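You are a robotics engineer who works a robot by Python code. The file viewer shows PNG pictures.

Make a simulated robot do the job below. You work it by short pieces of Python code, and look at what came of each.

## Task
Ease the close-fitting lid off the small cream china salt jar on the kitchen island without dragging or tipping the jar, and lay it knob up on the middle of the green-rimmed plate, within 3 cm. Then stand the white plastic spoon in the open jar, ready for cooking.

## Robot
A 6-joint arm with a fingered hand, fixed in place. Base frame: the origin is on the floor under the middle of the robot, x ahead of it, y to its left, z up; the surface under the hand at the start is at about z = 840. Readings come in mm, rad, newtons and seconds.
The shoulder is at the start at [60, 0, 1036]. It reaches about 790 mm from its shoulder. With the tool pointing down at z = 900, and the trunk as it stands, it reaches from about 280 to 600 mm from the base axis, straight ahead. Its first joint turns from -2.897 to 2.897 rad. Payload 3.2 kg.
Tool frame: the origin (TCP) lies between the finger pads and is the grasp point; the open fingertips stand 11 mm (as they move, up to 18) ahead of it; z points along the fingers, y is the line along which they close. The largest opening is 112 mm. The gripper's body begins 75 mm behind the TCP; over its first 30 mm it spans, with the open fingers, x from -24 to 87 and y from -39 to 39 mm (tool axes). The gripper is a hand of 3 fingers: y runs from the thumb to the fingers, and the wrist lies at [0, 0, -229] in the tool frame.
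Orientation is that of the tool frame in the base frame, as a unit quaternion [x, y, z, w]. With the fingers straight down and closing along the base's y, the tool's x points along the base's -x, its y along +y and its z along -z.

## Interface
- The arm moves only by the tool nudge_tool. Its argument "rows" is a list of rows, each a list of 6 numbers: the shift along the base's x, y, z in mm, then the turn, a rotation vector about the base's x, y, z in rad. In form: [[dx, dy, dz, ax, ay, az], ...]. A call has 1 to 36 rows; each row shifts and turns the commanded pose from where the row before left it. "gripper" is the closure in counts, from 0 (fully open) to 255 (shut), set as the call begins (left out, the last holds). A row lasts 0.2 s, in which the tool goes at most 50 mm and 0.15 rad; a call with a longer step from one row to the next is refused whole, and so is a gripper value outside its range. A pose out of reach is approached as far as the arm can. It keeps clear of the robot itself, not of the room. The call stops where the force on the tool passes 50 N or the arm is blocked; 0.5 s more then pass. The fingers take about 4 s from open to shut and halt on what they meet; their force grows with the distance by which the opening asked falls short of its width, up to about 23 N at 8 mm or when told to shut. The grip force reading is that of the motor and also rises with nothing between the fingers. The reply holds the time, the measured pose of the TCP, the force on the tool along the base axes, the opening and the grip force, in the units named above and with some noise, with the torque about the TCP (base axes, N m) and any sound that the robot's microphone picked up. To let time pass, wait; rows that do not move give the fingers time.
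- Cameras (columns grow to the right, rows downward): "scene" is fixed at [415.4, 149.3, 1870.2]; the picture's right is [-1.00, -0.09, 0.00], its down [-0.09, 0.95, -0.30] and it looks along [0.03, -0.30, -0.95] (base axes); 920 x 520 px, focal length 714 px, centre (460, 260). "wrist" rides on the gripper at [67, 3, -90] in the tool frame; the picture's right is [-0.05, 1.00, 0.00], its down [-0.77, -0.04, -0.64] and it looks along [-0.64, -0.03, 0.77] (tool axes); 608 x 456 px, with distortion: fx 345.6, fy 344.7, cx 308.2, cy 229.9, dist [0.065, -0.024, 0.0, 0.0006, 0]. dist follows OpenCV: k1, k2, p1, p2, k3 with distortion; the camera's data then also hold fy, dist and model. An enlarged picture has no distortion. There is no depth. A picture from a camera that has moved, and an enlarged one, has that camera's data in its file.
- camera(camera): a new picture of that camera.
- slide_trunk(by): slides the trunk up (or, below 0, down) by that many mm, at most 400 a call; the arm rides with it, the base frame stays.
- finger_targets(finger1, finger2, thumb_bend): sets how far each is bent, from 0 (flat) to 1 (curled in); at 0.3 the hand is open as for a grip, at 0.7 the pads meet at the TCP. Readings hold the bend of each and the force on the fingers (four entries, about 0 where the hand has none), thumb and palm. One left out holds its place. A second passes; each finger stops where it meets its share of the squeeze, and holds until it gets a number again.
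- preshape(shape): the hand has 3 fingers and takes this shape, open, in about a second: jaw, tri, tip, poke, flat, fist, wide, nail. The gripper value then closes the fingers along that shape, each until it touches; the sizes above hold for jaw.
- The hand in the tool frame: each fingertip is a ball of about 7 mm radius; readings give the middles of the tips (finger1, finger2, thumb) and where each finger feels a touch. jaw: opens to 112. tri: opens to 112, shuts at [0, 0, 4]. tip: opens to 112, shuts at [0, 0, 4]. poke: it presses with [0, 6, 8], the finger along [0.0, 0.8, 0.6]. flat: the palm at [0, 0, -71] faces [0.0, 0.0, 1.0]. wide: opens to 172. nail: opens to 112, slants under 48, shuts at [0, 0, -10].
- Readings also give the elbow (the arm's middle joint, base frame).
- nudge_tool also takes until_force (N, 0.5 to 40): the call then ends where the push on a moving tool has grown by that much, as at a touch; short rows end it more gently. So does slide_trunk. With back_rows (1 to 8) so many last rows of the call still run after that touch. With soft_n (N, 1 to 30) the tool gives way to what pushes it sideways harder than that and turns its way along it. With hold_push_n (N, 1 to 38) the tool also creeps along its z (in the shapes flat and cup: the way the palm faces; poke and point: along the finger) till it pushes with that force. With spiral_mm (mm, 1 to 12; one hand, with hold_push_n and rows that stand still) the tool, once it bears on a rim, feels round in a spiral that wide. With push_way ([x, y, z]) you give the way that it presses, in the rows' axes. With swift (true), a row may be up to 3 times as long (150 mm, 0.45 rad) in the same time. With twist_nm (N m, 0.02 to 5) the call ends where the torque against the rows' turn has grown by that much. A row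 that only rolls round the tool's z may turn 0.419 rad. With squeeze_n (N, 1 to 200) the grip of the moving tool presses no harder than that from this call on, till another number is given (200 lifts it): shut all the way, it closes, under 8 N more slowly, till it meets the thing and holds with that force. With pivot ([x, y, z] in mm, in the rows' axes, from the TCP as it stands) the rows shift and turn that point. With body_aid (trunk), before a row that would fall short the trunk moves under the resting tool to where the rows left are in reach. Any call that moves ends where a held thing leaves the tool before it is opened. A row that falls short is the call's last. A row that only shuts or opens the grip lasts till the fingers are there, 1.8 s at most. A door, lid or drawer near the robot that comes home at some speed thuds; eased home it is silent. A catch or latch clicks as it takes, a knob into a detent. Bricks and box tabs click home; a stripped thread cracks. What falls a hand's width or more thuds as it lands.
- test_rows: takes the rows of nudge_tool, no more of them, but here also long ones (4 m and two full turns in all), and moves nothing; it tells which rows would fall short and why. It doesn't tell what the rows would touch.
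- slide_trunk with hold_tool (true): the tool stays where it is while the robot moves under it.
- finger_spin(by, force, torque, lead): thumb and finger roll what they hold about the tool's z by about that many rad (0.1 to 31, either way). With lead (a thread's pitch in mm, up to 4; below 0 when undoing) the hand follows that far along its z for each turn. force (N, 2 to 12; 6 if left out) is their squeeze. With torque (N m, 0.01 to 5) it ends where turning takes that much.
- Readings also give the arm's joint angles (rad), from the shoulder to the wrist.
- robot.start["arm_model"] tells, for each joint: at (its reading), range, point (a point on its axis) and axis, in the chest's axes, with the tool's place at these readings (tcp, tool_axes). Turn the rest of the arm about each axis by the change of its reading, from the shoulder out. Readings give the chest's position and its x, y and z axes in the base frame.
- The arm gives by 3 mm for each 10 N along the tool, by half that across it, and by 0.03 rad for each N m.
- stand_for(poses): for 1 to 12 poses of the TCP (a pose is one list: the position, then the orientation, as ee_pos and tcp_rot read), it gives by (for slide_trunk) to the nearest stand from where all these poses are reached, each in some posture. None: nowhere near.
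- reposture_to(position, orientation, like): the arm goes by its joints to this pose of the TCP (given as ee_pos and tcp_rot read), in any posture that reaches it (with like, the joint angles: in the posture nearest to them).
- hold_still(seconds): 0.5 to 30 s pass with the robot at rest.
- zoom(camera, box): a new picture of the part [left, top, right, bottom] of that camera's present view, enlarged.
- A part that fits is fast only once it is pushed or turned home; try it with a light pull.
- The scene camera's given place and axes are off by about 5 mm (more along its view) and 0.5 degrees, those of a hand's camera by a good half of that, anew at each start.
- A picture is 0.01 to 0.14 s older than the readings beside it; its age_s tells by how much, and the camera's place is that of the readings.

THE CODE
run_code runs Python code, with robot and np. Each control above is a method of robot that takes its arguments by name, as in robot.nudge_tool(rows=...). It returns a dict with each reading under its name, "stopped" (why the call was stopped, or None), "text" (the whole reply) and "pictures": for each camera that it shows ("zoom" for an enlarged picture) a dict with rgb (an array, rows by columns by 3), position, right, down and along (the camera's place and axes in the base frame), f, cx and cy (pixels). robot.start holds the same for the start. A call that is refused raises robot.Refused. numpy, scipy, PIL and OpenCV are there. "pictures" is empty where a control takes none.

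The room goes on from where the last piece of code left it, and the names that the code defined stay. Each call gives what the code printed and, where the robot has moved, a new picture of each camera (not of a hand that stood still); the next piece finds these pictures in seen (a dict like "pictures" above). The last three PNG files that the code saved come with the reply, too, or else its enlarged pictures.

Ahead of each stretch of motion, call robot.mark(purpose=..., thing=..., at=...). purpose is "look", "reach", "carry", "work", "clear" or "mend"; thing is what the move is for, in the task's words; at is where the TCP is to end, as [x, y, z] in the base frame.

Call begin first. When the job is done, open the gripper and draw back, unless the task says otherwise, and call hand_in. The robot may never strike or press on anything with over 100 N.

Request:
begin()

```text
The code runs in /workdir/runs/start0.
t: 0.0
ee_pos: [357.4, 50.8, 1106.7]
tcp_rot: [0.001, 1.0, 0.001, 0.0]
wrist_force: [0.5, 0.6, -1.1]
moment: [-0.01, -0.03, -0.01]
width: 112.0
finger_force: 0.0
shape: jaw
bend: [0.3, 0.3, 0.3]
finger forces: [0.1, 0.0, 0.0, 0.1, 0.0, 0.0]
fingertips: [[10.3, 62.2, 5.2], [-11.2, 62.2, 5.0], [0.0, -63.4, 4.5]]
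joint angles: [-0.169, 0.016, 0.0, 1.669, -0.541, 1.754, -1.941]
elbow: [94.2, 6.6, 1331.1]
trunk travel left (down, up): [-519.0, 71.0]
chest position: [0.1, 0.7, 1036.2]
chest axes: [[1.0, -0.0004, 0.0], [0.0004, 1.0, -0.0001], [0.0, 0.0001, 1.0]]
at 0 s; pictures: scene, wrist
```

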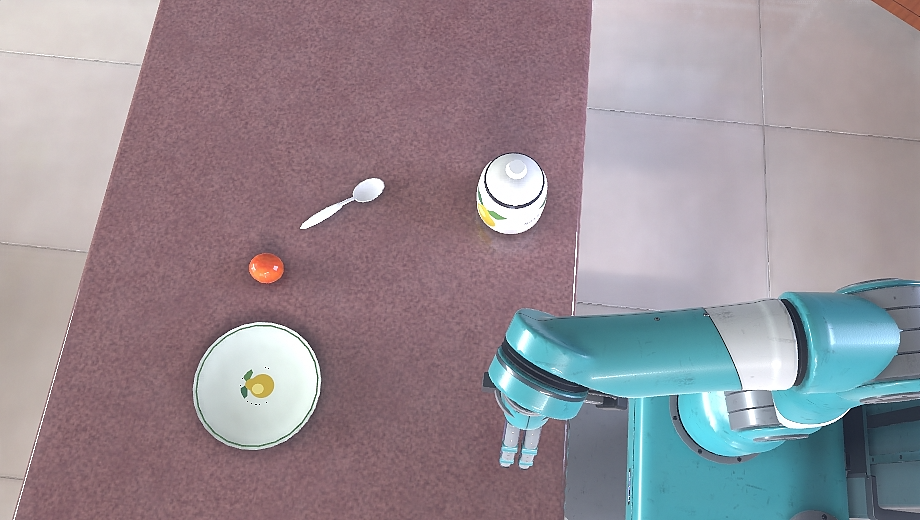

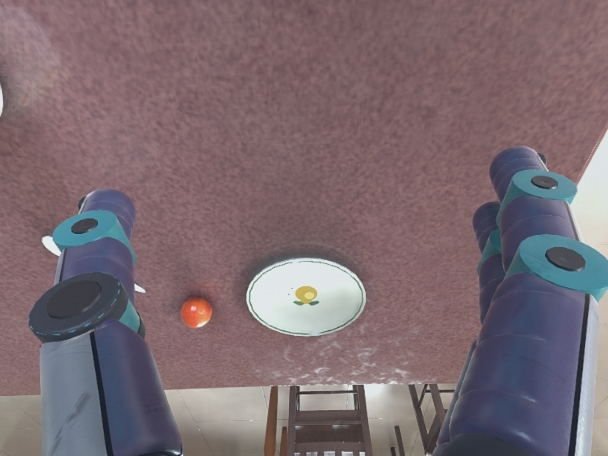

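```python
import pprint
print({k:v for k,v in robot.start.items() if k not in('pictures','text')})
for k,p in robot.start['pictures'].items(): print(k,{a:b for a,b in p.items() if a!='rgb'})
from PIL import Image
Z={}
for n,b in dict(jar=[452,133,572,253],spoon=[282,143,402,263],plate=[180,310,335,465]).items():
    r=robot.zoom(camera='scene',box=b); p=r['pictures']['zoom']; Z[n]=p
    print(n,p['rgb'].shape,{a:b for a,b in p.items() if a!='rgb'})
    Image.fromarray(p['rgb']).save(n+'.png')
```

```text
{'stopped': None, 't': 0.0, 'ee_pos': [357.4, 50.8, 1106.7], 'tcp_rot': [0.001, 1.0, 0.001, 0.0], 'wrist_force': [0.5, 0.6, -1.1], 'moment': [-0.01, -0.03, -0.01], 'width': 112.0, 'finger_force': 0.0, 'shape': 'jaw', 'bend': [0.3, 0.3, 0.3], 'finger forces': [0.1, 0.0, 0.0, 0.1, 0.0, 0.0], 'fingertips': [[10.3, 62.2, 5.2], [-11.2, 62.2, 5.0], [0.0, -63.4, 4.5]], 'joint angles': [-0.169, 0.016, 0.0, 1.669, -0.541, 1.754, -1.941], 'elbow': [94.2, 6.6, 1331.1], 'trunk travel left (down, up)': [-519.0, 71.0], 'chest position': [0.1, 0.7, 1036.2], 'chest axes': [[1.0, -0.0004, 0.0], [0.0004, 1.0, -0.0001], [0.0, 0.0001, 1.0]], 'arm_model': {'at': [-0.17, 0.01623, 0.0, 1.66766, -0.54035, 1.75371, -1.94081], 'range': [[-2.86234, 2.86234], [-1.46608, 2.05949], [0.0, 0.0], [0.03491, 2.56563], [-2.86234, 2.86234], [-2.86234, 2.86234], [-3.00197, 3.00197]], 'point': [[60.0, -0.1, -152.2], [60.0, -0.1, 0.1], [61.5, 0.2, 88.8], [98.2, 6.4, 295.2], [183.8, 21.1, 319.5], [357.8, 51.0, 299.4], [357.8, 51.1, 229.4]], 'axis': [[0.0, 0.0001, -1.0], [-0.1691, 0.9856, 0.0001], [0.0, 0.0, 0.0], [-0.1691, 0.9856, 0.0001], [0.9793, 0.1681, -0.113], [0.3146, 0.8075, -0.499], [0.0006, 0.0012, -1.0]], 'slides': [False, False, False, False, False, False, False], 'tcp': [357.9, 51.3, 70.7], 'tool_axes':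 [[-1.0, 0.0015, -0.0006], [0.0015, 1.0, 0.0012], [0.0006, 0.0012, -1.0]]}}
scene {'position': array([ 415.4,  149.3, 1870.2]), 'right': array([-0.9956, -0.0942,  0.    ]), 'down': array([-0.0898,  0.9486, -0.3036]), 'along': array([ 0.0286, -0.3023, -0.9528]), 'f': 714.3, 'cx': 460.0, 'cy': 260.0, 'age_s': 0.112}
wrist {'position': array([ 290.8,   55.9, 1196.2]), 'right': array([4.800e-02, 9.988e-01, 9.000e-04]), 'down': array([ 0.7698, -0.0375,  0.6372]), 'along': array([ 0.6365, -0.0299, -0.7706]), 'f': 345.6, 'cx': 308.2, 'cy': 229.9, 'fy': 344.7, 'dist': array([ 0.065 , -0.024 ,  0.    ,  0.0006,  0.    ]), 'model': 'radial', 'age_s': 0.035}
jar (520, 920, 3) {'position': array([ 415.4,  149.3, 1870.2]), 'right': array([-0.9956, -0.0942,  0.    ]), 'down': array([-0.0898,  0.9486, -0.3036]), 'along': array([ 0.0286, -0.3023, -0.9528]), 'f': 3095.5, 'cx': 234.7, 'cy': 550.3, 'age_s': 0.112}
spoon (520, 920, 3) {'position': array([ 415.4,  149.3, 1870.2]), 'right': array([-0.9956, -0.0942,  0.    ]), 'down': array([-0.0898,  0.9486, -0.3036]), 'along': array([ 0.0286, -0.3023, -0.9528]), 'f': 3095.5, 'cx': 971.3, 'cy': 507.0, 'age_s': 0.112}
plate (520, 920, 3) {'position': array([ 415.4,  149.3, 1870.2]), 'right': array([-0.9956, -0.0942,  0.    ]), 'down': array([-0.0898,  0.9486, -0.3036]), 'along': array([ 0.0286, -0.3023, -0.9528]), 'f': 2396.5, 'cx': 1139.4, 'cy': -167.7, 'age_s': 0.112}
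at 0 s; pictures: jar.png, spoon.png, plate.png
```

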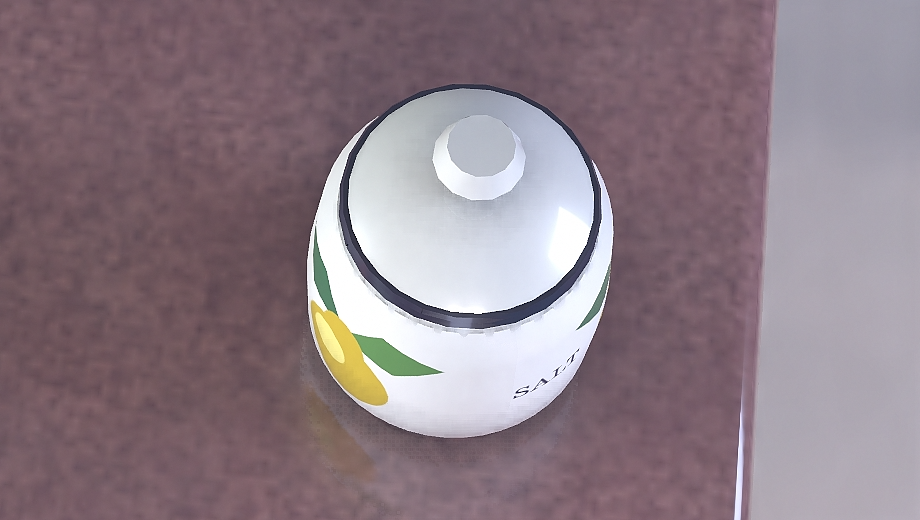

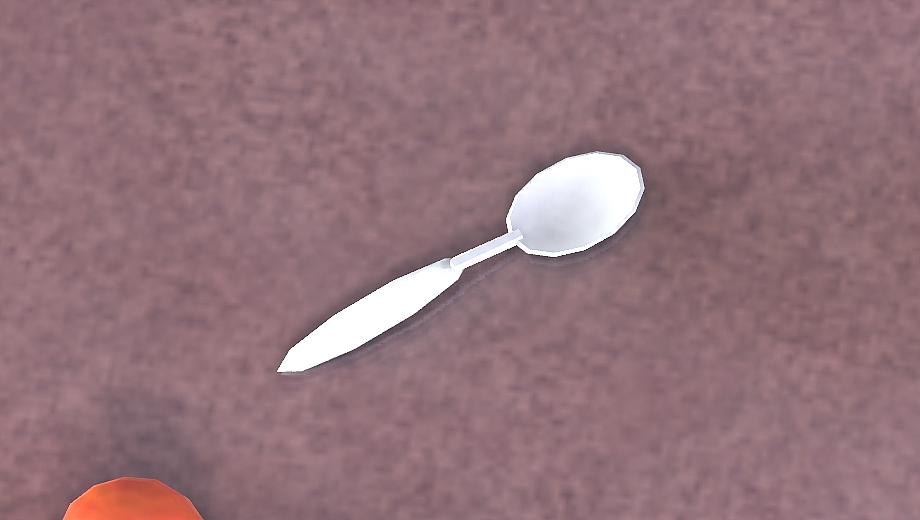

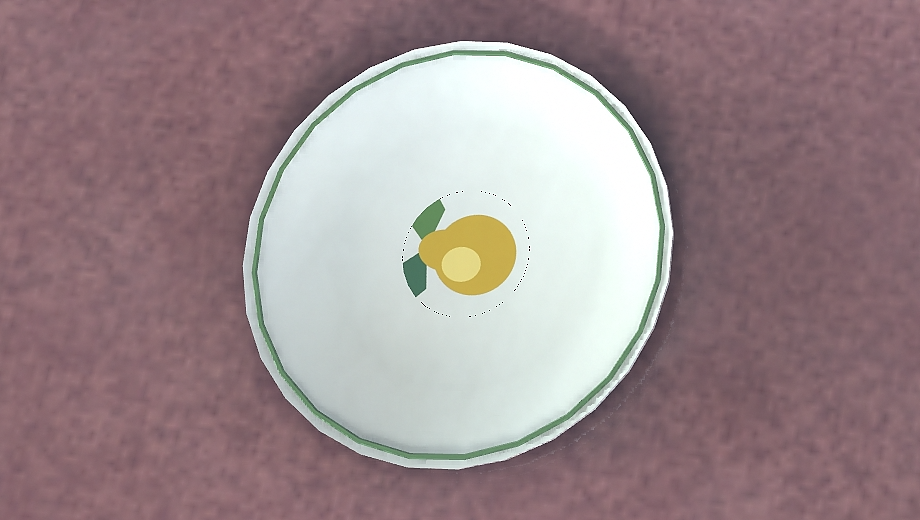

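```python
import cv2
from scipy.spatial.transform import Rotation as R
np.set_printoptions(precision=3,suppress=True,linewidth=150)
def ray(p,u,v):
    if 'dist' in p and p['dist'] is not None:
        K=np.array([[p['f'],0,p['cx']],[0,p.get('fy',p['f']),p['cy']],[0,0,1]])
        x,y=cv2.undistortPoints(np.array([[[u,v]]],float),K,np.array(p['dist'],float))[0,0]
    else: x,y=(u-p['cx'])/p['f'],(v-p['cy'])/p['f']
    d=p['along']+x*p['right']+y*p['down']; return np.array(p['position'],float),d/np.linalg.norm(d)
def atz(p,u,v,z):
    o,d=ray(p,u,v); return o+d*(z-o[2])/d[2]
def proj(p,X):
    X=np.atleast_2d(X)-p['position']; c=np.c_[X@p['right'],X@p['down'],X@p['along']]
    K=np.array([[p['f'],0,p['cx']],[0,p.get('fy',p['f']),p['cy']],[0,0,1]])
    return cv2.projectPoints(c,np.zeros(3),np.zeros(3),K,np.array(p.get('dist',np.zeros(5)),float))[0][:,0]
def tri(rs):
    A=np.zeros((3,3));b=np.zeros(3)
    for o,d in rs:
        M=np.eye(3)-np.outer(d,d);A+=M;b+=M@o
    X=np.linalg.solve(A,b)
    return X,[round(float(np.linalg.norm(np.cross(X-o,d))),1) for o,d in rs]
S0=robot.start['pictures']['scene'];W0=robot.start['pictures']['wrist']
for n,b in dict(wplate=[236,240,376,345],wspoon=[30,215,220,345],wjar=[0,30,160,150]).items():
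    r=robot.zoom(camera='wrist',box=b); p=r['pictures']['zoom']; Z[n]=p
    print(n,p['rgb'].shape,{a:b for a,b in p.items() if a!='rgb'})
    Image.fromarray(p['rgb']).save(n+'.png')
print('plate lemon',tri([ray(Z['plate'],461,264),ray(W0,308.5,295)]))
print('tomato',tri([ray(S0,266.5,268),ray(W0,196.5,312.5)]))
print('spoon tip',tri([ray(Z['spoon'],277,372),ray(W0,145.5,292)]))
for z in (840,845,850): print(atz(Z['spoon'],277,372,z),atz(Z['spoon'],640,168,z),atz(Z['plate'],466,254,z))
for z in (900,920,940,960): print(z,atz(Z['jar'],481,146,z),atz(Z['jar'],470,200,z),atz(Z['jar'],340,200,z))
```

```text
wplate (454, 608, 3) {'position': array([ 290.8,   55.9, 1196.2]), 'right': array([0.048, 0.999, 0.001]), 'down': array([ 0.77 , -0.037,  0.637]), 'along': array([ 0.636, -0.03 , -0.771]), 'f': 1501.8, 'cx': 313.6, 'cy': -43.9, 'age_s': 0.035}
wspoon (454, 608, 3) {'position': array([ 290.8,   55.9, 1196.2]), 'right': array([0.048, 0.999, 0.001]), 'down': array([ 0.77 , -0.037,  0.637]), 'along': array([ 0.636, -0.03 , -0.771]), 'f': 1149.0, 'cx': 898.3, 'cy': 62.0, 'age_s': 0.035}
wjar (454, 608, 3) {'position': array([ 290.8,   55.9, 1196.2]), 'right': array([0.048, 0.999, 0.001]), 'down': array([ 0.77 , -0.037,  0.637]), 'along': array([ 0.636, -0.03 , -0.771]), 'f': 1330.2, 'cx': 1155.3, 'cy': 752.1, 'age_s': 0.035}
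plate lemon (array([716.043,  39.284, 841.765]), [3.1, 3.1])
tomato (array([ 729.102, -135.848,  858.543]), [3.6, 3.6])
spoon tip (array([ 692.962, -206.922,  844.74 ]), [4.4, 4.4])
[ 695.902 -204.358  840.   ] [ 577.836 -294.465  840.   ] [714.926  37.795 840.   ]
[ 694.541 -202.641  845.   ] [ 577.048 -292.312  845.   ] [713.473  38.336 845.   ]
[ 693.18  -200.925  850.   ] [ 576.259 -290.158  850.   ] [712.019  38.877 850.   ]
900 [ 374.082 -311.488  900.   ] [ 376.403 -290.996  900.   ] [ 420.571 -286.817  900.   ]
920 [ 374.934 -301.989  920.   ] [ 377.207 -281.92   920.   ] [ 420.464 -277.827  920.   ]
940 [ 375.785 -292.49   940.   ] [ 378.01  -272.844  940.   ] [ 420.357 -268.837  940.   ]
960 [ 376.637 -282.991  960.   ] [ 378.814 -263.767  960.   ] [ 420.251 -259.847  960.   ]
at 0 s; pictures: wplate.png, wspoon.png, wjar.png
```

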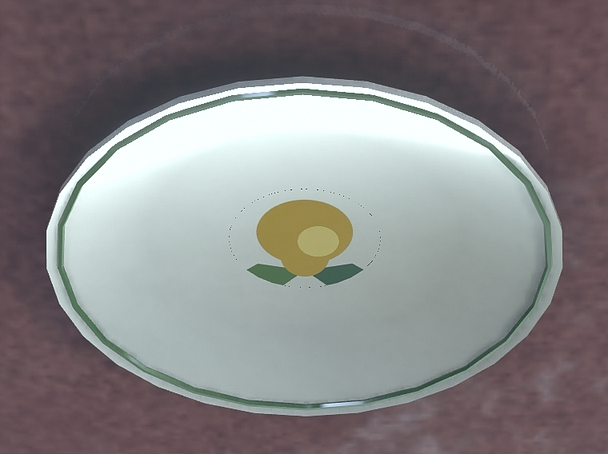

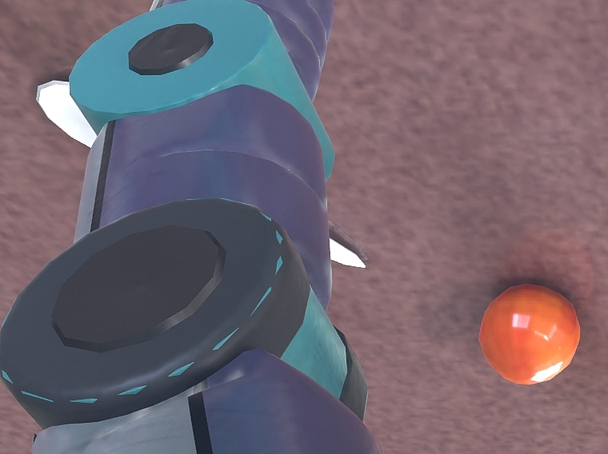

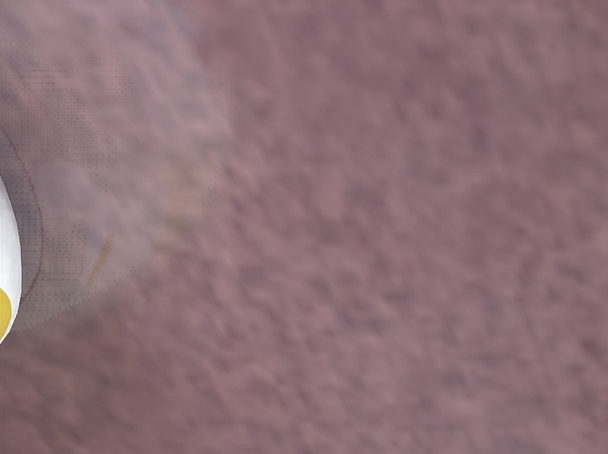

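```python
AM=robot.start['arm_model']
def ori(az,tilt,roll=0):
    # fingers lean outward along azimuth az by tilt (deg); roll about own z
    R0=R.from_quat([0,1,0,0])
    return R.from_euler('z',az,degrees=True)*R.from_euler('y',-tilt,degrees=True)*R0*R.from_euler('z',roll,degrees=True)
print(ori(0,30).as_matrix())
cur_p=np.array(robot.start['ee_pos']);cur_R=R.from_quat(robot.start['tcp_rot'])
def row(p0,R0,p1,R1): return list(np.array(p1,float)-p0)+list((R1*R0.inv()).as_rotvec())
for t in (22,24,26,28,30,32):
    o=ori(3,t)
    r=robot.test_rows(rows=[row(cur_p,cur_R,[714,38,880],o)])
    print(t,r['text'])
    print('   ',robot.stand_for(poses=[[714,38,880]+list(o.as_quat())])['text'])
```

```text
[[-0.866  0.     0.5  ]
 [ 0.     1.     0.   ]
 [-0.5    0.    -0.866]]
22 would fall short: row 1 (row 1: the arm is stretched; short by 18.0 mm and 0.017 rad; no clear posture reaches the last pose from here; it does with the tool turned by [0.017, -0.262, 0.0] rad about the base axes; with body_aid the robot looks for a place from which the rows are in reach)
fingertips at the last pose, as now bent (base frame): [[704.0, 100.0, 871.0], [722.0, 101.0, 879.0], [719.0, -24.0, 876.0]]
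    by: None
24 would fall short: row 1 (row 1: the arm is stretched; short by 5.0 mm and 0.0 rad; the last pose is in reach with the trunk moved by 50.0 mm; with body_aid the robot looks for a place from which the rows are in reach)
fingertips at the last pose, as now bent (base frame): [[704.0, 100.0, 871.0], [722.0, 101.0, 879.0], [719.0, -24.0, 876.0]]
    by: None
26 every row is in reach
fingertips at the last pose, as now bent (base frame): [[704.0, 100.0, 871.0], [722.0, 101.0, 880.0], [720.0, -24.0, 876.0]]
    by: None
28 every row is in reach
fingertips at the last pose, as now bent (base frame): [[705.0, 100.0, 871.0], [722.0, 101.0, 880.0], [720.0, -24.0, 876.0]]
    by: None
30 every row is in reach
fingertips at the last pose, as now bent (base frame): [[705.0, 100.0, 870.0], [722.0, 101.0, 880.0], [720.0, -24.0, 876.0]]
    by: None
32 every row is in reach
fingertips at the last pose, as now bent (base frame): [[705.0, 100.0, 870.0], [722.0, 101.0, 881.0], [720.0, -24.0, 876.0]]
    by: None
at 0 s; pictures: scene, wrist
```

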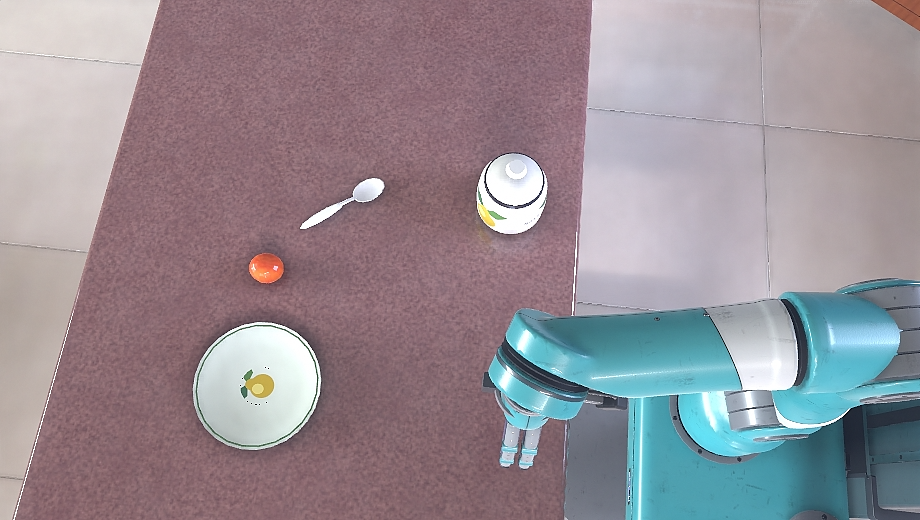

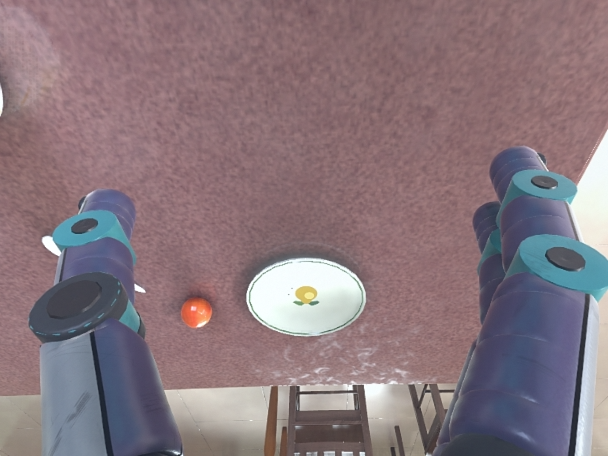

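```python
last=robot.start
def pose(r=None):
    r=r or last; return np.array(r['ee_pos'],float),R.from_quat(r['tcp_rot'])
def show(r):
    global last
    if 'ee_pos' in r: last=r
    print({k:v for k,v in r.items() if k not in('pictures','text','chest axes','arm_model')})
def rows_to(p1,R1,p0=None,R0=None,vmax=40,wmax=0.12,nmin=2):
    if p0 is None: p0,R0=pose()
    d=np.array(p1,float)-p0; w=(R1*R0.inv()).as_rotvec()
    for n in range(nmin,37):
        t=np.linspace(0,1,n+1); s=t*t*(3-2*t); ds=np.diff(s)
        if ds.max()*np.linalg.norm(d)<=vmax and ds.max()*np.linalg.norm(w)<=wmax: break
    return [list(map(float,np.r_[d*k,w*k])) for k in ds]
oJ=ori(-35.6,26)
tgt=[345,-247,1066]
rows=rows_to(tgt,oJ)
t=robot.test_rows(rows=rows);print(len(rows),t['text'])
if t['text'].startswith('every'):
    robot.mark(purpose='reach',thing='lid of the salt jar',at=tgt)
    r=robot.nudge_tool(rows=rows,gripper=105);show(r)
```

```text
12 every row is in reach
fingertips at the last pose, as now bent (base frame): [[376.0, -192.0, 1057.0], [391.0, -203.0, 1066.0], [310.0, -299.0, 1062.0]]
{'stopped': None, 't': 2.8, 'ee_pos': [344.9, -247.6, 1065.8], 'tcp_rot': [0.297, 0.928, -0.068, 0.216], 'wrist_force': [-0.2, -0.9, 0.1], 'moment': [0.04, 0.02, 0.02], 'width': 65.0, 'finger_force': 0.1, 'shape': 'jaw', 'bend': [0.47, 0.47, 0.47], 'finger forces': [0.0, 0.1, 0.0, 0.0, 0.0, 0.0], 'fingertips': [[10.5, 39.6, 4.6], [-10.2, 38.7, 4.2], [0.9, -39.8, 4.2]], 'joint angles': [0.75, -0.045, 0.0, 1.983, -0.147, 0.876, -1.979], 'elbow': [73.7, -14.9, 1331.7], "joints allow a turn about the tool's z of": [4.887, -1.047], 'trunk travel left (down, up)': [-519.0, 71.0], 'chest position': [0.2, 0.5, 1036.2]}
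at 3 s; pictures: scene, wrist
```

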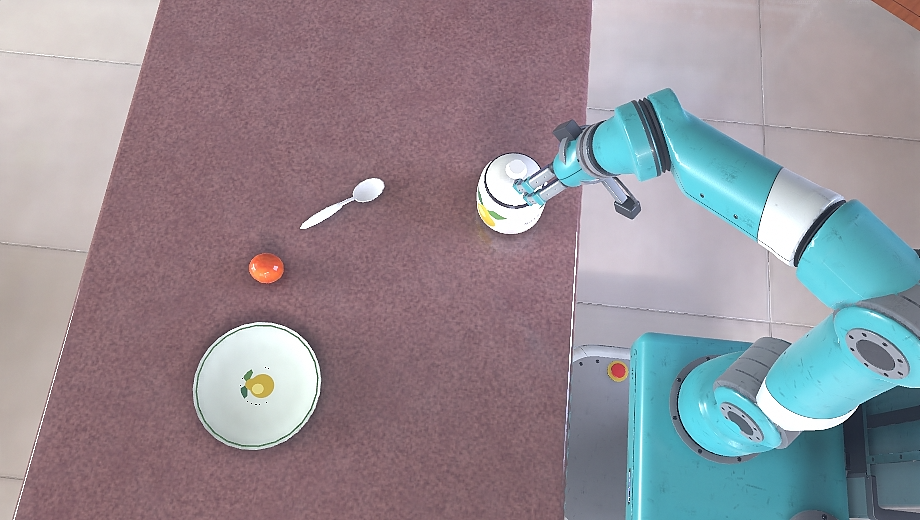

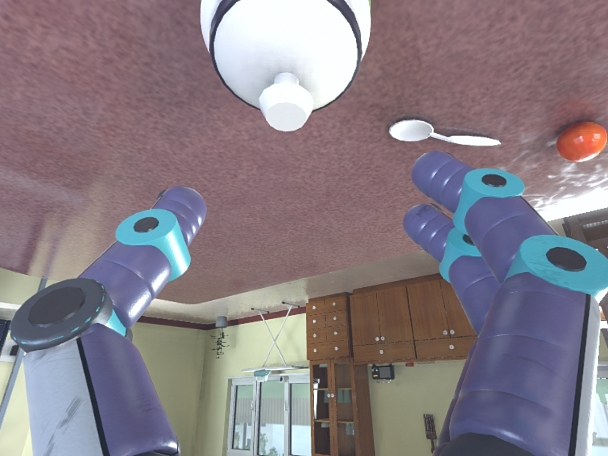

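```python
W1=seen['wrist'];S1=seen['scene']
def zoom(n,cam,b):
    r=robot.zoom(camera=cam,box=b); p=r['pictures']['zoom']; Z[n]=p
    Image.fromarray(p['rgb']).save(n+'.png'); return p
zoom('w1jar','wrist',[186,0,386,150]);zoom('w1knob','wrist',[236,65,338,141]);zoom('w1spoon','wrist',[380,85,510,182])
```

```text
at 3 s; pictures: w1jar.png, w1knob.png, w1spoon.png
```

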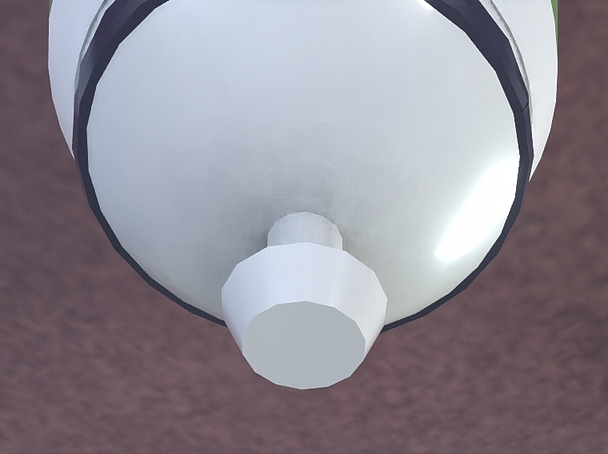

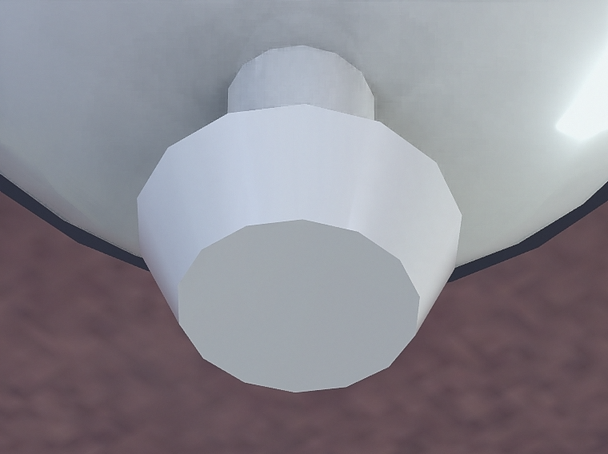

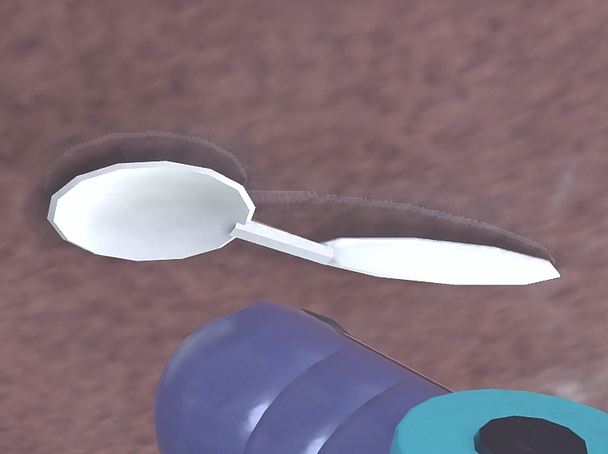

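```python
zoom('sknob','scene',[470,140,570,227])
zoom('stom','scene',[220,225,320,312])
zoom('w1tom','wrist',[506,104,608,180])
print(tri([ray(Z['jar'],481,146),ray(Z['w1knob'],299,309)]))
print(tri([ray(Z['spoon'],277,372),ray(Z['w1spoon'],560,276),ray(Z['wspoon'],366,266)]))
print(tri([ray(Z['w1spoon'],560,276),ray(Z['wspoon'],366,266)]))
p,Rr=pose()
for f in last['fingertips']:
    X=p+Rr.apply(f);print(X,proj(Z['sknob'],X),proj(W1,X))
```

```text
(array([ 376.149, -278.585,  980.676]), [5.1, 5.1])
(array([ 694.53 , -208.659,  842.452]), [5.0, 1.6, 3.5])
(array([ 690.872, -210.099,  845.392]), [0.2, 0.2])
[ 361.864 -211.042 1057.124] [[523.687 280.788]] [[430.572 175.115]]
[ 376.318 -222.468 1066.61 ] [[461.353 205.101]] [[417.52 227.26]]
[ 322.663 -280.614 1061.55 ] [[733.08  -15.091]] [[187.965 209.674]]
at 3 s; pictures: sknob.png, stom.png, w1tom.png
```

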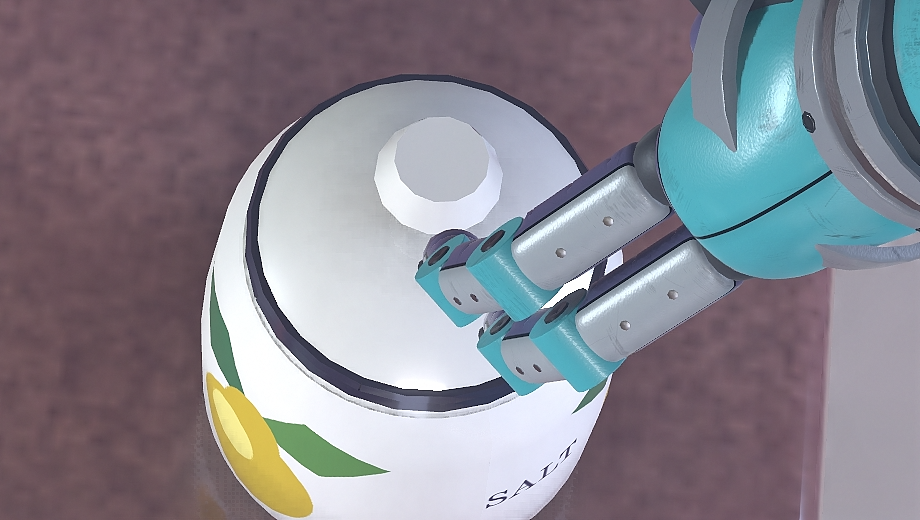

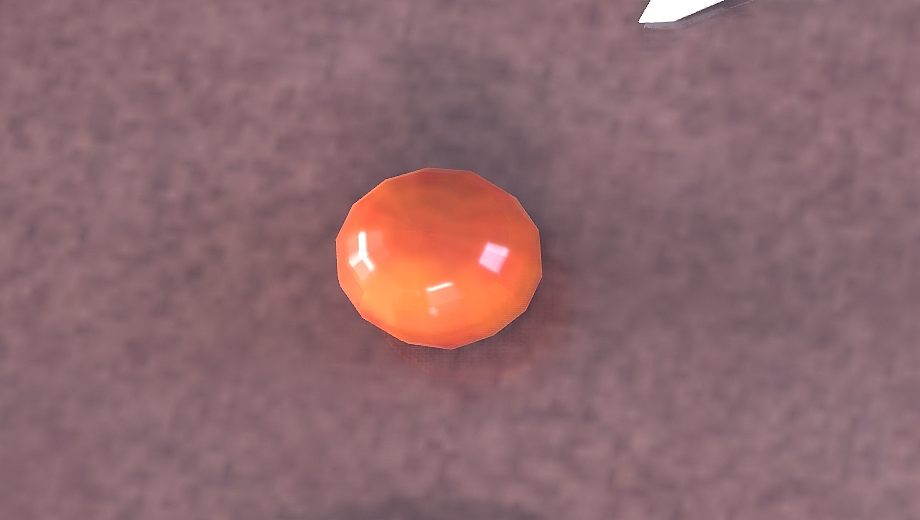

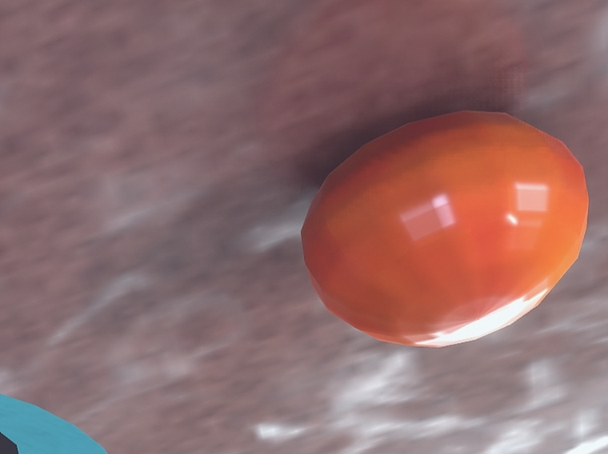

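```python
from scipy.optimize import least_squares
def adj(p,c):
    M=np.c_[p['right'],p['down'],p['along']]; M2=M@R.from_rotvec(c[3:]).as_matrix()
    q={k:v for k,v in p.items()}; q['position']=np.array(p['position'])+M@c[:3]; q['right'],q['down'],q['along']=M2.T; return q
isS=lambda p: p['position'][2]>1800
PTS=dict(tip=[(Z['spoon'],277,372),(Z['w1spoon'],560,276),(Z['wspoon'],366,266)],
 tom=[(Z['stom'],439,258),(Z['w1tom'],445,229),(Z['wspoon'],529,334)],
 lem=[(Z['plate'],461,264),(Z['wplate'],318,241.5)],
 pc=[(Z['plate'],466,254),(Z['wplate'],305,239.5)],
 neck0=[(Z['spoon'],521,234),(Z['w1spoon'],234,230)],
 neck1=[(Z['spoon'],452,264),(Z['w1spoon'],330,256)])
CIR=dict(top=[(Z['w1knob'],[(303,219),(349,229),(383,249),(410,276),(420,297),(416,335),(388,368),(346,387),(296,392),(246,382),(204,359),(180,323),(180,284),(202,249),(247,226)][4:]+[(303,219)]),
              (Z['sknob'],[(395,160),(489,160),(442,117),(442,202)])],
 wide=[(Z['w1knob'],[(137,202),(167,148),(229,113),(305,104),(381,121),(437,162),(462,218)]),(Z['sknob'],[(374,175),(502,175),(438,233)])],
 rim=[(Z['w1jar'],[(87,128),(94,180),(115,234),(152,281),(202,311),(520,150),(513,203),(488,251),(447,291),(510,99),(487,52),(453,13),(96,79),(121,34)]),
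      (Z['jar'],[(348,200),(594,203),(470,89),(470,314)])])
KN=[]
p,Rr=pose()
ft=[p+Rr.apply(f) for f in last['fingertips']]
KN=[(Z['sknob'],ft[1],(451,256),8),(Z['sknob'],ft[0],(510,333),10),(W1,ft[0],(436,176),3),(W1,ft[1],(423,224),3),(W1,ft[2],(185,208),3)]
def bundle():
    x0=np.r_[np.zeros(12),376,-280,980,10,970,14,945,40]
    for k,v in PTS.items(): x0=np.r_[x0,tri([ray(*a) for a in v])[0]]
    def res(x):
        cs,cw=x[:6],x[6:12]; A=lambda p:adj(p,cs if isS(p) else cw)
        r=list(cs/np.array([4,4,7,.007,.007,.007]))+list(cw/np.array([2.5,2.5,3,.004,.004,.004]))
        for i,(k,v) in enumerate(CIR.items()):
            z,rad=x[14+2*i:16+2*i]
            for p,uv in v:
                q=A(p)
                for u in uv: r.append((np.linalg.norm(atz(q,*u,z)[:2]-x[12:14])-rad)/0.4)
        for i,(k,v) in enumerate(PTS.items()):
            X=x[20+3*i:23+3*i]
            for p,u,w in v:
                o,d=ray(A(p),u,w); r+=list(np.cross(X-o,d)/1.0)
        for p,X,uv,s in KN: r+=list((proj(A(p),X)[0]-uv)/s)
        return np.array(r)
    s=least_squares(res,x0,x_scale='jac'); x=s.x; sd=np.sqrt(np.diag(np.linalg.inv(s.jac.T@s.jac)))
    print('cost',s.cost,len(s.fun));print('cs',x[:6],'cw',x[6:12]);print('jar',x[12:20],sd[12:20])
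    for i,k in enumerate(PTS): print(k,x[20+3*i:23+3*i],sd[20+3*i:23+3*i])
    return x
xb=bundle(); A=lambda p:adj(p,xb[:6] if isS(p) else xb[6:12])
q=A(Z['w1knob'])
for z in range(935,965,3): print(z,[round(np.linalg.norm(atz(q,*u,z)[:2]-xb[12:14]),1) for u in [(228,92),(243,65),(270,50),(303,45),(335,52),(362,72),(375,97)]])
```

```text
cost 11.66968204199883 108
cs [-0.451 -1.687 -7.238  0.007  0.005 -0.006] cw [-0.261  0.24   3.476  0.    -0.002  0.   ]
jar [ 374.56  -283.138  984.749   10.853  975.758   14.814  943.894   40.624] [1.023 0.914 1.041 0.121 1.154 0.209 1.207 0.231]
tip [ 694.107 -212.674  842.463] [2.456 1.656 2.231]
tom [ 728.468 -140.293  857.672] [2.549 1.658 2.207]
lem [711.554  36.21  846.301] [3.063 1.706 3.294]
pc [710.234  31.726 846.286] [3.049 1.704 3.288]
neck0 [ 614.262 -272.56   847.331] [2.274 1.587 2.413]
neck1 [ 636.514 -256.824  850.108] [2.34  1.582 2.381]
935 [np.float64(22.8), np.float64(18.8), np.float64(16.0), np.float64(14.9), np.float64(16.0), np.float64(19.2), np.float64(22.8)]
938 [np.float64(20.2), np.float64(16.3), np.float64(13.5), np.float64(12.3), np.float64(13.5), np.float64(16.7), np.float64(20.3)]
941 [np.float64(17.7), np.float64(13.8), np.float64(10.9), np.float64(9.6), np.float64(10.9), np.float64(14.2), np.float64(17.7)]
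944 [np.float64(15.2), np.float64(11.4), np.float64(8.4), np.float64(7.0), np.float64(8.4), np.float64(11.8), np.float64(15.2)]
947 [np.float64(12.8), np.float64(9.1), np.float64(6.0), np.float64(4.4), np.float64(6.1), np.float64(9.6), np.float64(12.9)]
950 [np.float64(10.6), np.float64(7.2), np.float64(3.9), np.float64(1.8), np.float64(4.1), np.float64(7.6), np.float64(10.7)]
953 [np.float64(8.7), np.float64(5.8), np.float64(3.0), np.float64(0.9), np.float64(3.2), np.float64(6.2), np.float64(8.8)]
956 [np.float64(7.3), np.float64(5.6), np.float64(4.0), np.float64(3.5), np.float64(4.2), np.float64(5.8), np.float64(7.4)]
959 [np.float64(6.8), np.float64(6.5), np.float64(6.1), np.float64(6.1), np.float64(6.3), np.float64(6.6), np.float64(7.0)]
962 [np.float64(7.4), np.float64(8.2), np.float64(8.5), np.float64(8.8), np.float64(8.7), np.float64(8.2), np.float64(7.6)]
at 3 s; pictures: none, as the robot has not moved
```

```python
tgt=[373,-282,975.5]
robot.mark(purpose='reach',thing='lid of the salt jar',at=tgt)
r=robot.nudge_tool(rows=rows_to(tgt,oJ,vmax=22),gripper=135);show(r)
W2=r['pictures']['wrist']
zoom('w2knob','wrist',[186,90,426,270]);
```

```text
{'stopped': None, 't': 4.7, 'ee_pos': [374.1, -280.5, 976.2], 'tcp_rot': [0.301, 0.927, -0.071, 0.214], 'wrist_force': [0.0, -0.5, 0.0], 'moment': [-0.02, -0.04, -0.01], 'width': 52.7, 'finger_force': 0.0, 'shape': 'jaw', 'bend': [0.51, 0.51, 0.51], 'finger forces': [0.0, 0.1, 0.0, 0.0, 0.0, 0.1], 'fingertips': [[9.6, 33.3, 4.9], [-10.1, 33.5, 5.0], [-0.4, -34.8, 3.2]], 'joint angles': [0.761, 0.213, 0.0, 2.032, -0.002, 0.522, -1.943], 'elbow': [127.8, -65.3, 1318.8], "joints allow a turn about the tool's z of": [4.887, -1.047], 'trunk travel left (down, up)': [-519.0, 71.0], 'chest position': [-0.0, 0.7, 1036.2]}
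Traceback (most recent call last):
  File "code8", line 5, in <module>
    W2=r['pictures']['wrist']
       ~~~~~~~~~~~~~^^^^^^^^^
KeyError: 'wrist'
at 5 s; pictures: scene, wrist
```

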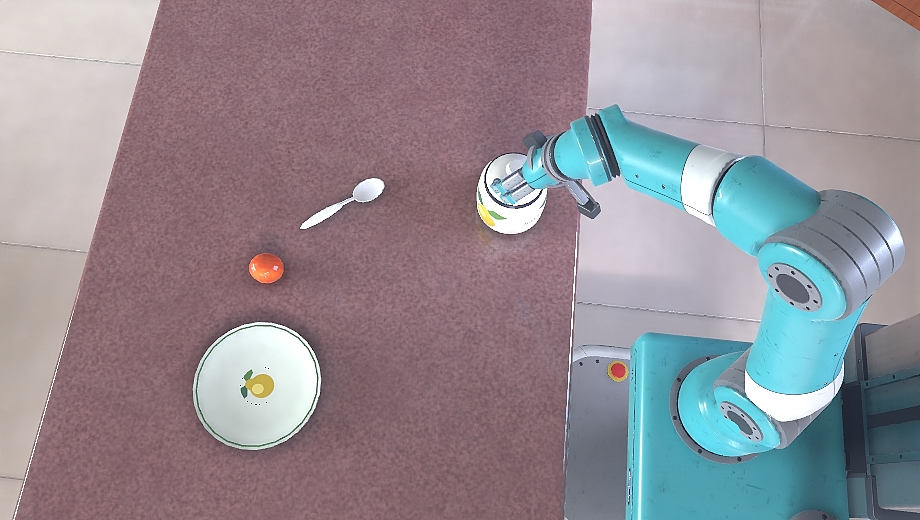

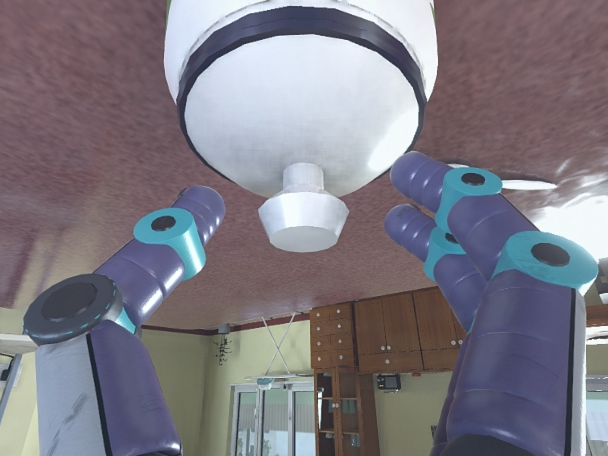

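```python
W2=seen['wrist']
p=zoom('w2knob','wrist',[176,110,436,305])
def circ(c,z,r,n=60):
    t=np.linspace(0,2*np.pi,n); return np.c_[c[0]+r*np.cos(t),c[1]+r*np.sin(t),np.full(n,z)]
def overlay(p,curves,name):
    im=p['rgb'].copy(); q=A(p)
    for C in curves:
        for u in proj(q,C):
            if abs(u).max()<5000: cv2.circle(im,(int(round(u[0])),int(round(u[1]))),1,(255,0,0),-1)
    Image.fromarray(im).save(name)
pp,Rr=pose();ft=np.array([pp+Rr.apply(f) for f in last['fingertips']]);print(ft)
c=xb[12:14]
overlay(p,[circ(c,984.7,10.85),circ(c,975.8,14.8),circ(c,959.3,6.5),circ(c,943.9,40.6),ft],'ov.png')
print(Rr.inv().apply(np.r_[c,972]-pp))
```

```text
[[ 388.43  -249.778  967.489]
 [ 402.913 -260.03   976.05 ]
 [ 355.061 -309.692  973.598]]
[ 0.119 -1.852  4.623]
at 5 s; pictures: w2knob.png, ov.png
```

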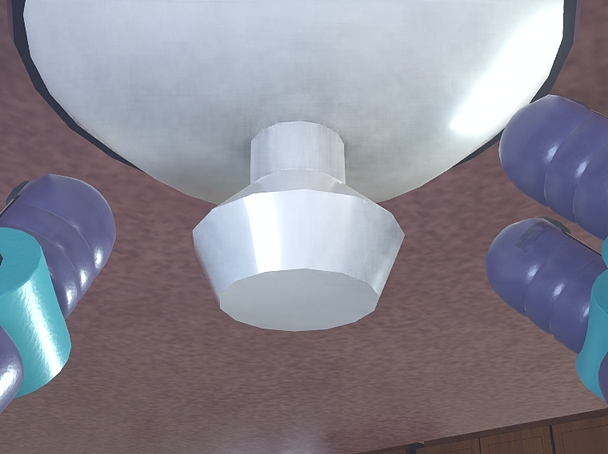

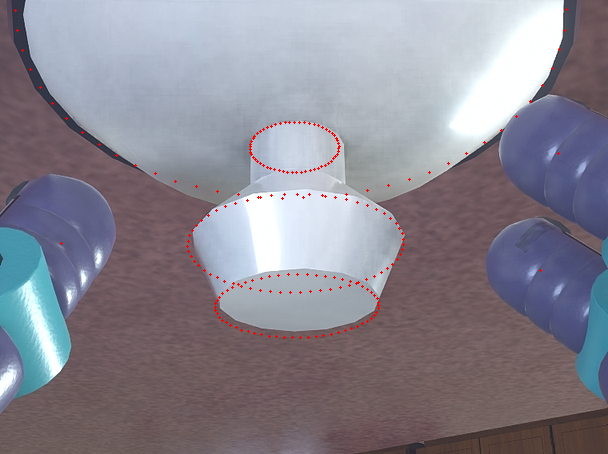

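```python
robot.mark(purpose='reach',thing='lid of the salt jar',at=[373.3,-281.6,974.4])
r=robot.nudge_tool(rows=[[-0.8,-1.1,-1.8,0,0,0]]+[[0]*6]*7,gripper=255,squeeze_n=10);show(r)
zoom('w3knob','wrist',[176,110,436,305]);
```

```text
{'stopped': None, 't': 6.8, 'ee_pos': [371.5, -281.4, 972.9], 'tcp_rot': [0.301, 0.927, -0.071, 0.214], 'wrist_force': [0.4, 1.3, -0.2], 'mean force': [0.04, -0.02, 0.19], 'moment': [0.0, -0.01, -0.01], 'width': 17.2, 'finger_force': 5.1, 'shape': 'jaw', 'bend': [0.69, 0.6, 0.62], 'finger forces': [1.8, 0.3, 0.1, 0.0, 1.0, 0.0], 'fingertips': [[9.7, 7.7, 5.1], [-10.3, 20.8, 4.0], [0.4, -19.7, 4.2]], 'touch': [[9.8, 5.4, 7.9], None, [-1.6, -14.4, 0.2]], 'joint angles': [0.766, 0.216, 0.0, 2.033, 0.007, 0.517, -1.951], 'elbow': [128.2, -67.9, 1314.1], "joints allow a turn about the tool's z of": [4.887, -1.047], 'trunk travel left (down, up)': [-519.0, 71.0], 'chest position': [-0.0, 0.6, 1036.2]}
at 7 s; pictures: scene, wrist, w3knob.png
```

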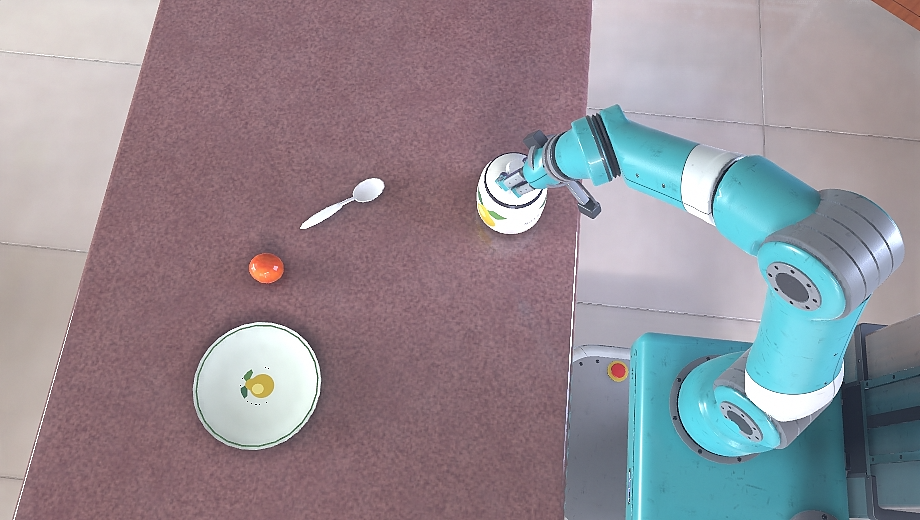

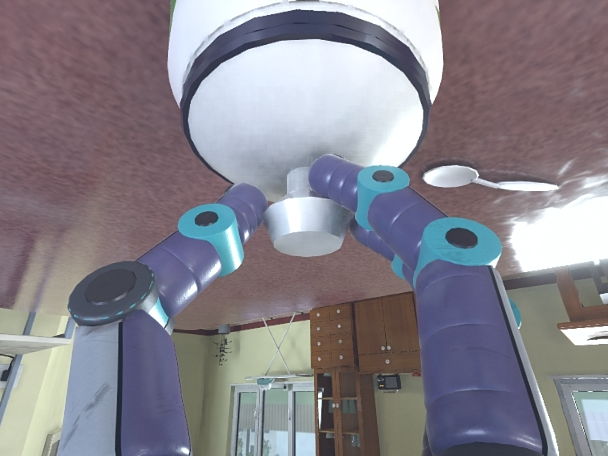

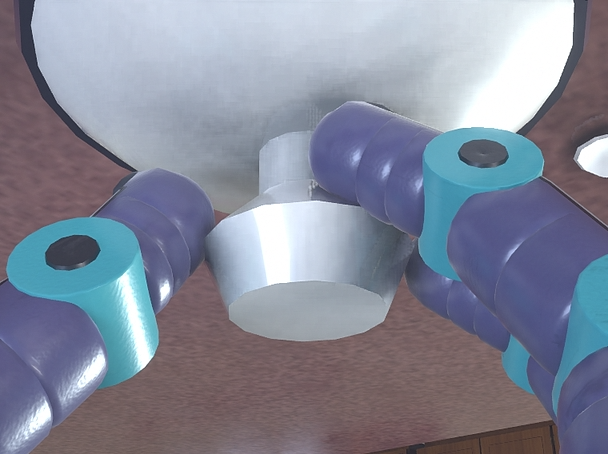

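```python
def show(r):
    global last
    if 'ee_pos' in r: last=r
    print({k:v for k,v in r.items() if k not in('pictures','text','chest axes','arm_model','elbow','chest position','shape')})
r=robot.hold_still(seconds=1.0);show(r)
```

```text
{'stopped': None, 't': 7.8, 'ee_pos': [371.7, -281.2, 972.9], 'tcp_rot': [0.3, 0.927, -0.07, 0.214], 'wrist_force': [0.7, 1.8, -0.9], 'mean force': [0.48, 0.69, 0.11], 'moment': [0.09, 0.01, -0.02], 'width': 17.3, 'finger_force': 9.8, 'bend': [0.71, 0.61, 0.63], 'finger forces': [6.0, 5.1, 0.1, 0.0, 7.6, 0.0], 'fingertips': [[10.4, 6.0, 4.9], [-10.6, 20.3, 4.8], [0.1, -16.5, 3.2]], 'touch': [[8.0, 4.7, 7.3], [-9.4, 14.6, 3.9], [-2.0, -13.3, -1.0]], 'joint angles': [0.766, 0.216, 0.0, 2.033, 0.01, 0.517, -1.957], 'trunk travel left (down, up)': [-519.0, 71.0]}
at 8 s; pictures: scene, wrist
```

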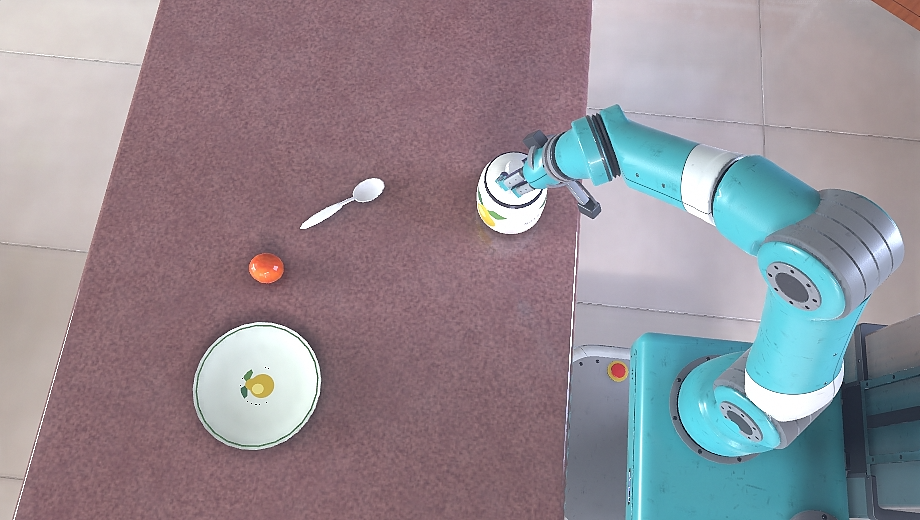

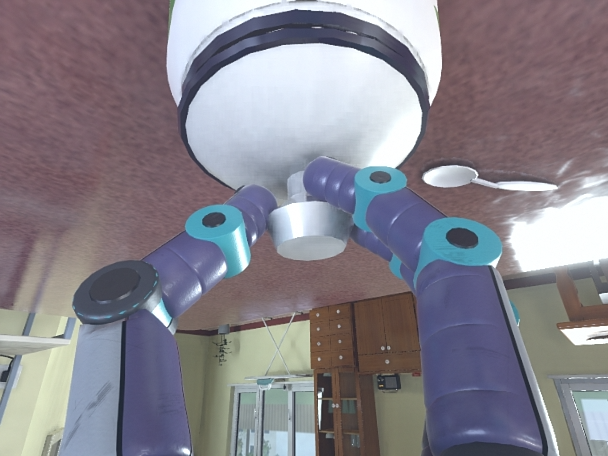

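```python
p=zoom('w4','wrist',[130,0,480,262])
def lidfit(p,x0,plot='ov.png'):
    # fit pose of the inner edge of the dark rim (white->dark going outward)
    q=A(p); g=cv2.GaussianBlur(p['rgb'].astype(np.float32).mean(2),(0,0),0.8)
    from scipy.ndimage import map_coordinates
    x=np.array(x0,float)
    def C(x,r=40.6,h=0,n=90): return x[:3]+R.from_rotvec([x[3],x[4],0]).apply(circ([0,0],h,r,n))
    for it,w in enumerate((22,10,6)):
        U=proj(q,C(x));c=proj(q,x[:3])[0];E=[]
        for u in U:
            d=(u-c)/np.linalg.norm(u-c); s=np.arange(-w,w+.1,.5); P=u+s[:,None]*d
            v=map_coordinates(g,[P[:,1],P[:,0]],order=1,cval=0)
            if v[0]>150 and v.min()<85:
                i=np.argmax(v<125); e=P[i]; o=P[min(i+3,len(P)-1)].round().astype(int)
                if 0<=o[1]<g.shape[0] and 0<=o[0]<g.shape[1]: E.append(e)
        def res(x):
            n=R.from_rotvec([x[3],x[4],0]).apply([0,0,1]);out=[]
            for e in E:
                o,d=ray(q,*e);X=o+d*((x[:3]-o)@n)/(d@n);out.append(np.linalg.norm(X-x[:3])-40.6)
            return out
        x=least_squares(res,x,loss='cauchy',f_scale=0.3,x_scale=[1,1,1,.02,.02]).x
    overlay(p,[C(x),C(x,10.85,40.8,40),C(x,14.8,31.9,40)],plot)
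    return x,len(E)
print(lidfit(W2,[374.5,-283,944,0,0],'ov0.png'))
print(lidfit(p,[374.5,-283,945,0,0]))
```

```text
(array([ 376.088, -283.852,  943.01 ,    0.006,   -0.003]), 58)
(array([ 375.605, -284.641,  945.183,   -0.017,    0.025]), 51)
at 8 s; pictures: w4.png, ov0.png, ov.png
```

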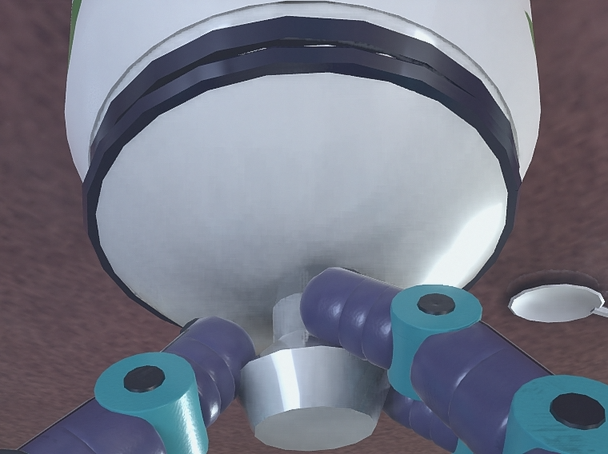

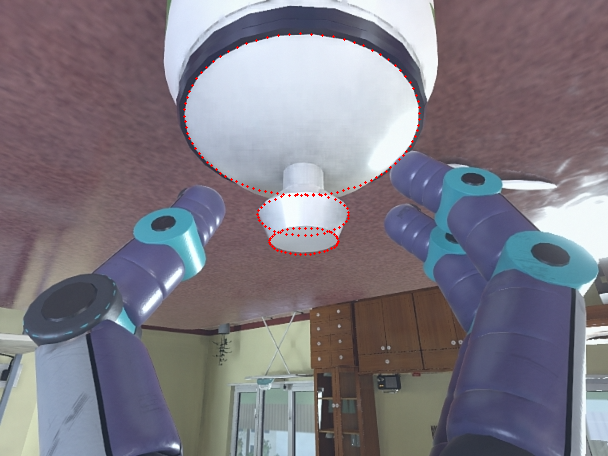

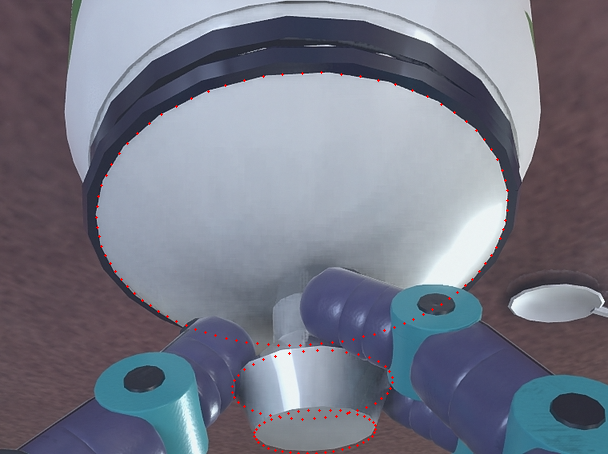

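```python
robot.mark(purpose='work',thing='lid of the salt jar',at=[372.5,-281,982])
rows=[[0.15,0.2,1.0,0.007,-0.008,0]]*4+[[0,0,1.25,0,0,0]]*4
r=robot.nudge_tool(rows=rows,until_force=5);show(r)
p=zoom('w5','wrist',[130,0,480,262])
print(lidfit(p,[375.5,-284,953,0,0]))
zoom('jar5','scene',[452,133,572,253]);
```

```text
{'stopped': None, 't': 9.9, 'ee_pos': [374.3, -280.9, 982.6], 'tcp_rot': [0.304, 0.924, -0.054, 0.224], 'wrist_force': [0.8, 0.2, -0.2], 'moment': [0.03, 0.01, 0.01], 'width': 8.9, 'finger_force': 10.0, 'bend': [0.74, 0.68, 0.67], 'finger forces': [0.0, 0.4, 0.1, 0.0, 0.0, 0.0], 'fingertips': [[9.9, -0.9, 2.0], [-9.7, 11.0, 2.3], [-0.4, -7.9, 1.9]], 'touch': [None, [-12.2, 5.6, 5.1], None], 'joint angles': [0.789, 0.202, 0.0, 2.021, 0.089, 0.552, -2.044], "joints allow a turn about the tool's z of": [5.061, -0.873], 'trunk travel left (down, up)': [-519.0, 71.0]}
(array([ 386.571, -294.781,  959.705,    0.029,   -0.099]), 54)
at 10 s; pictures: scene, wrist, w5.png, ov.png, jar5.png
```

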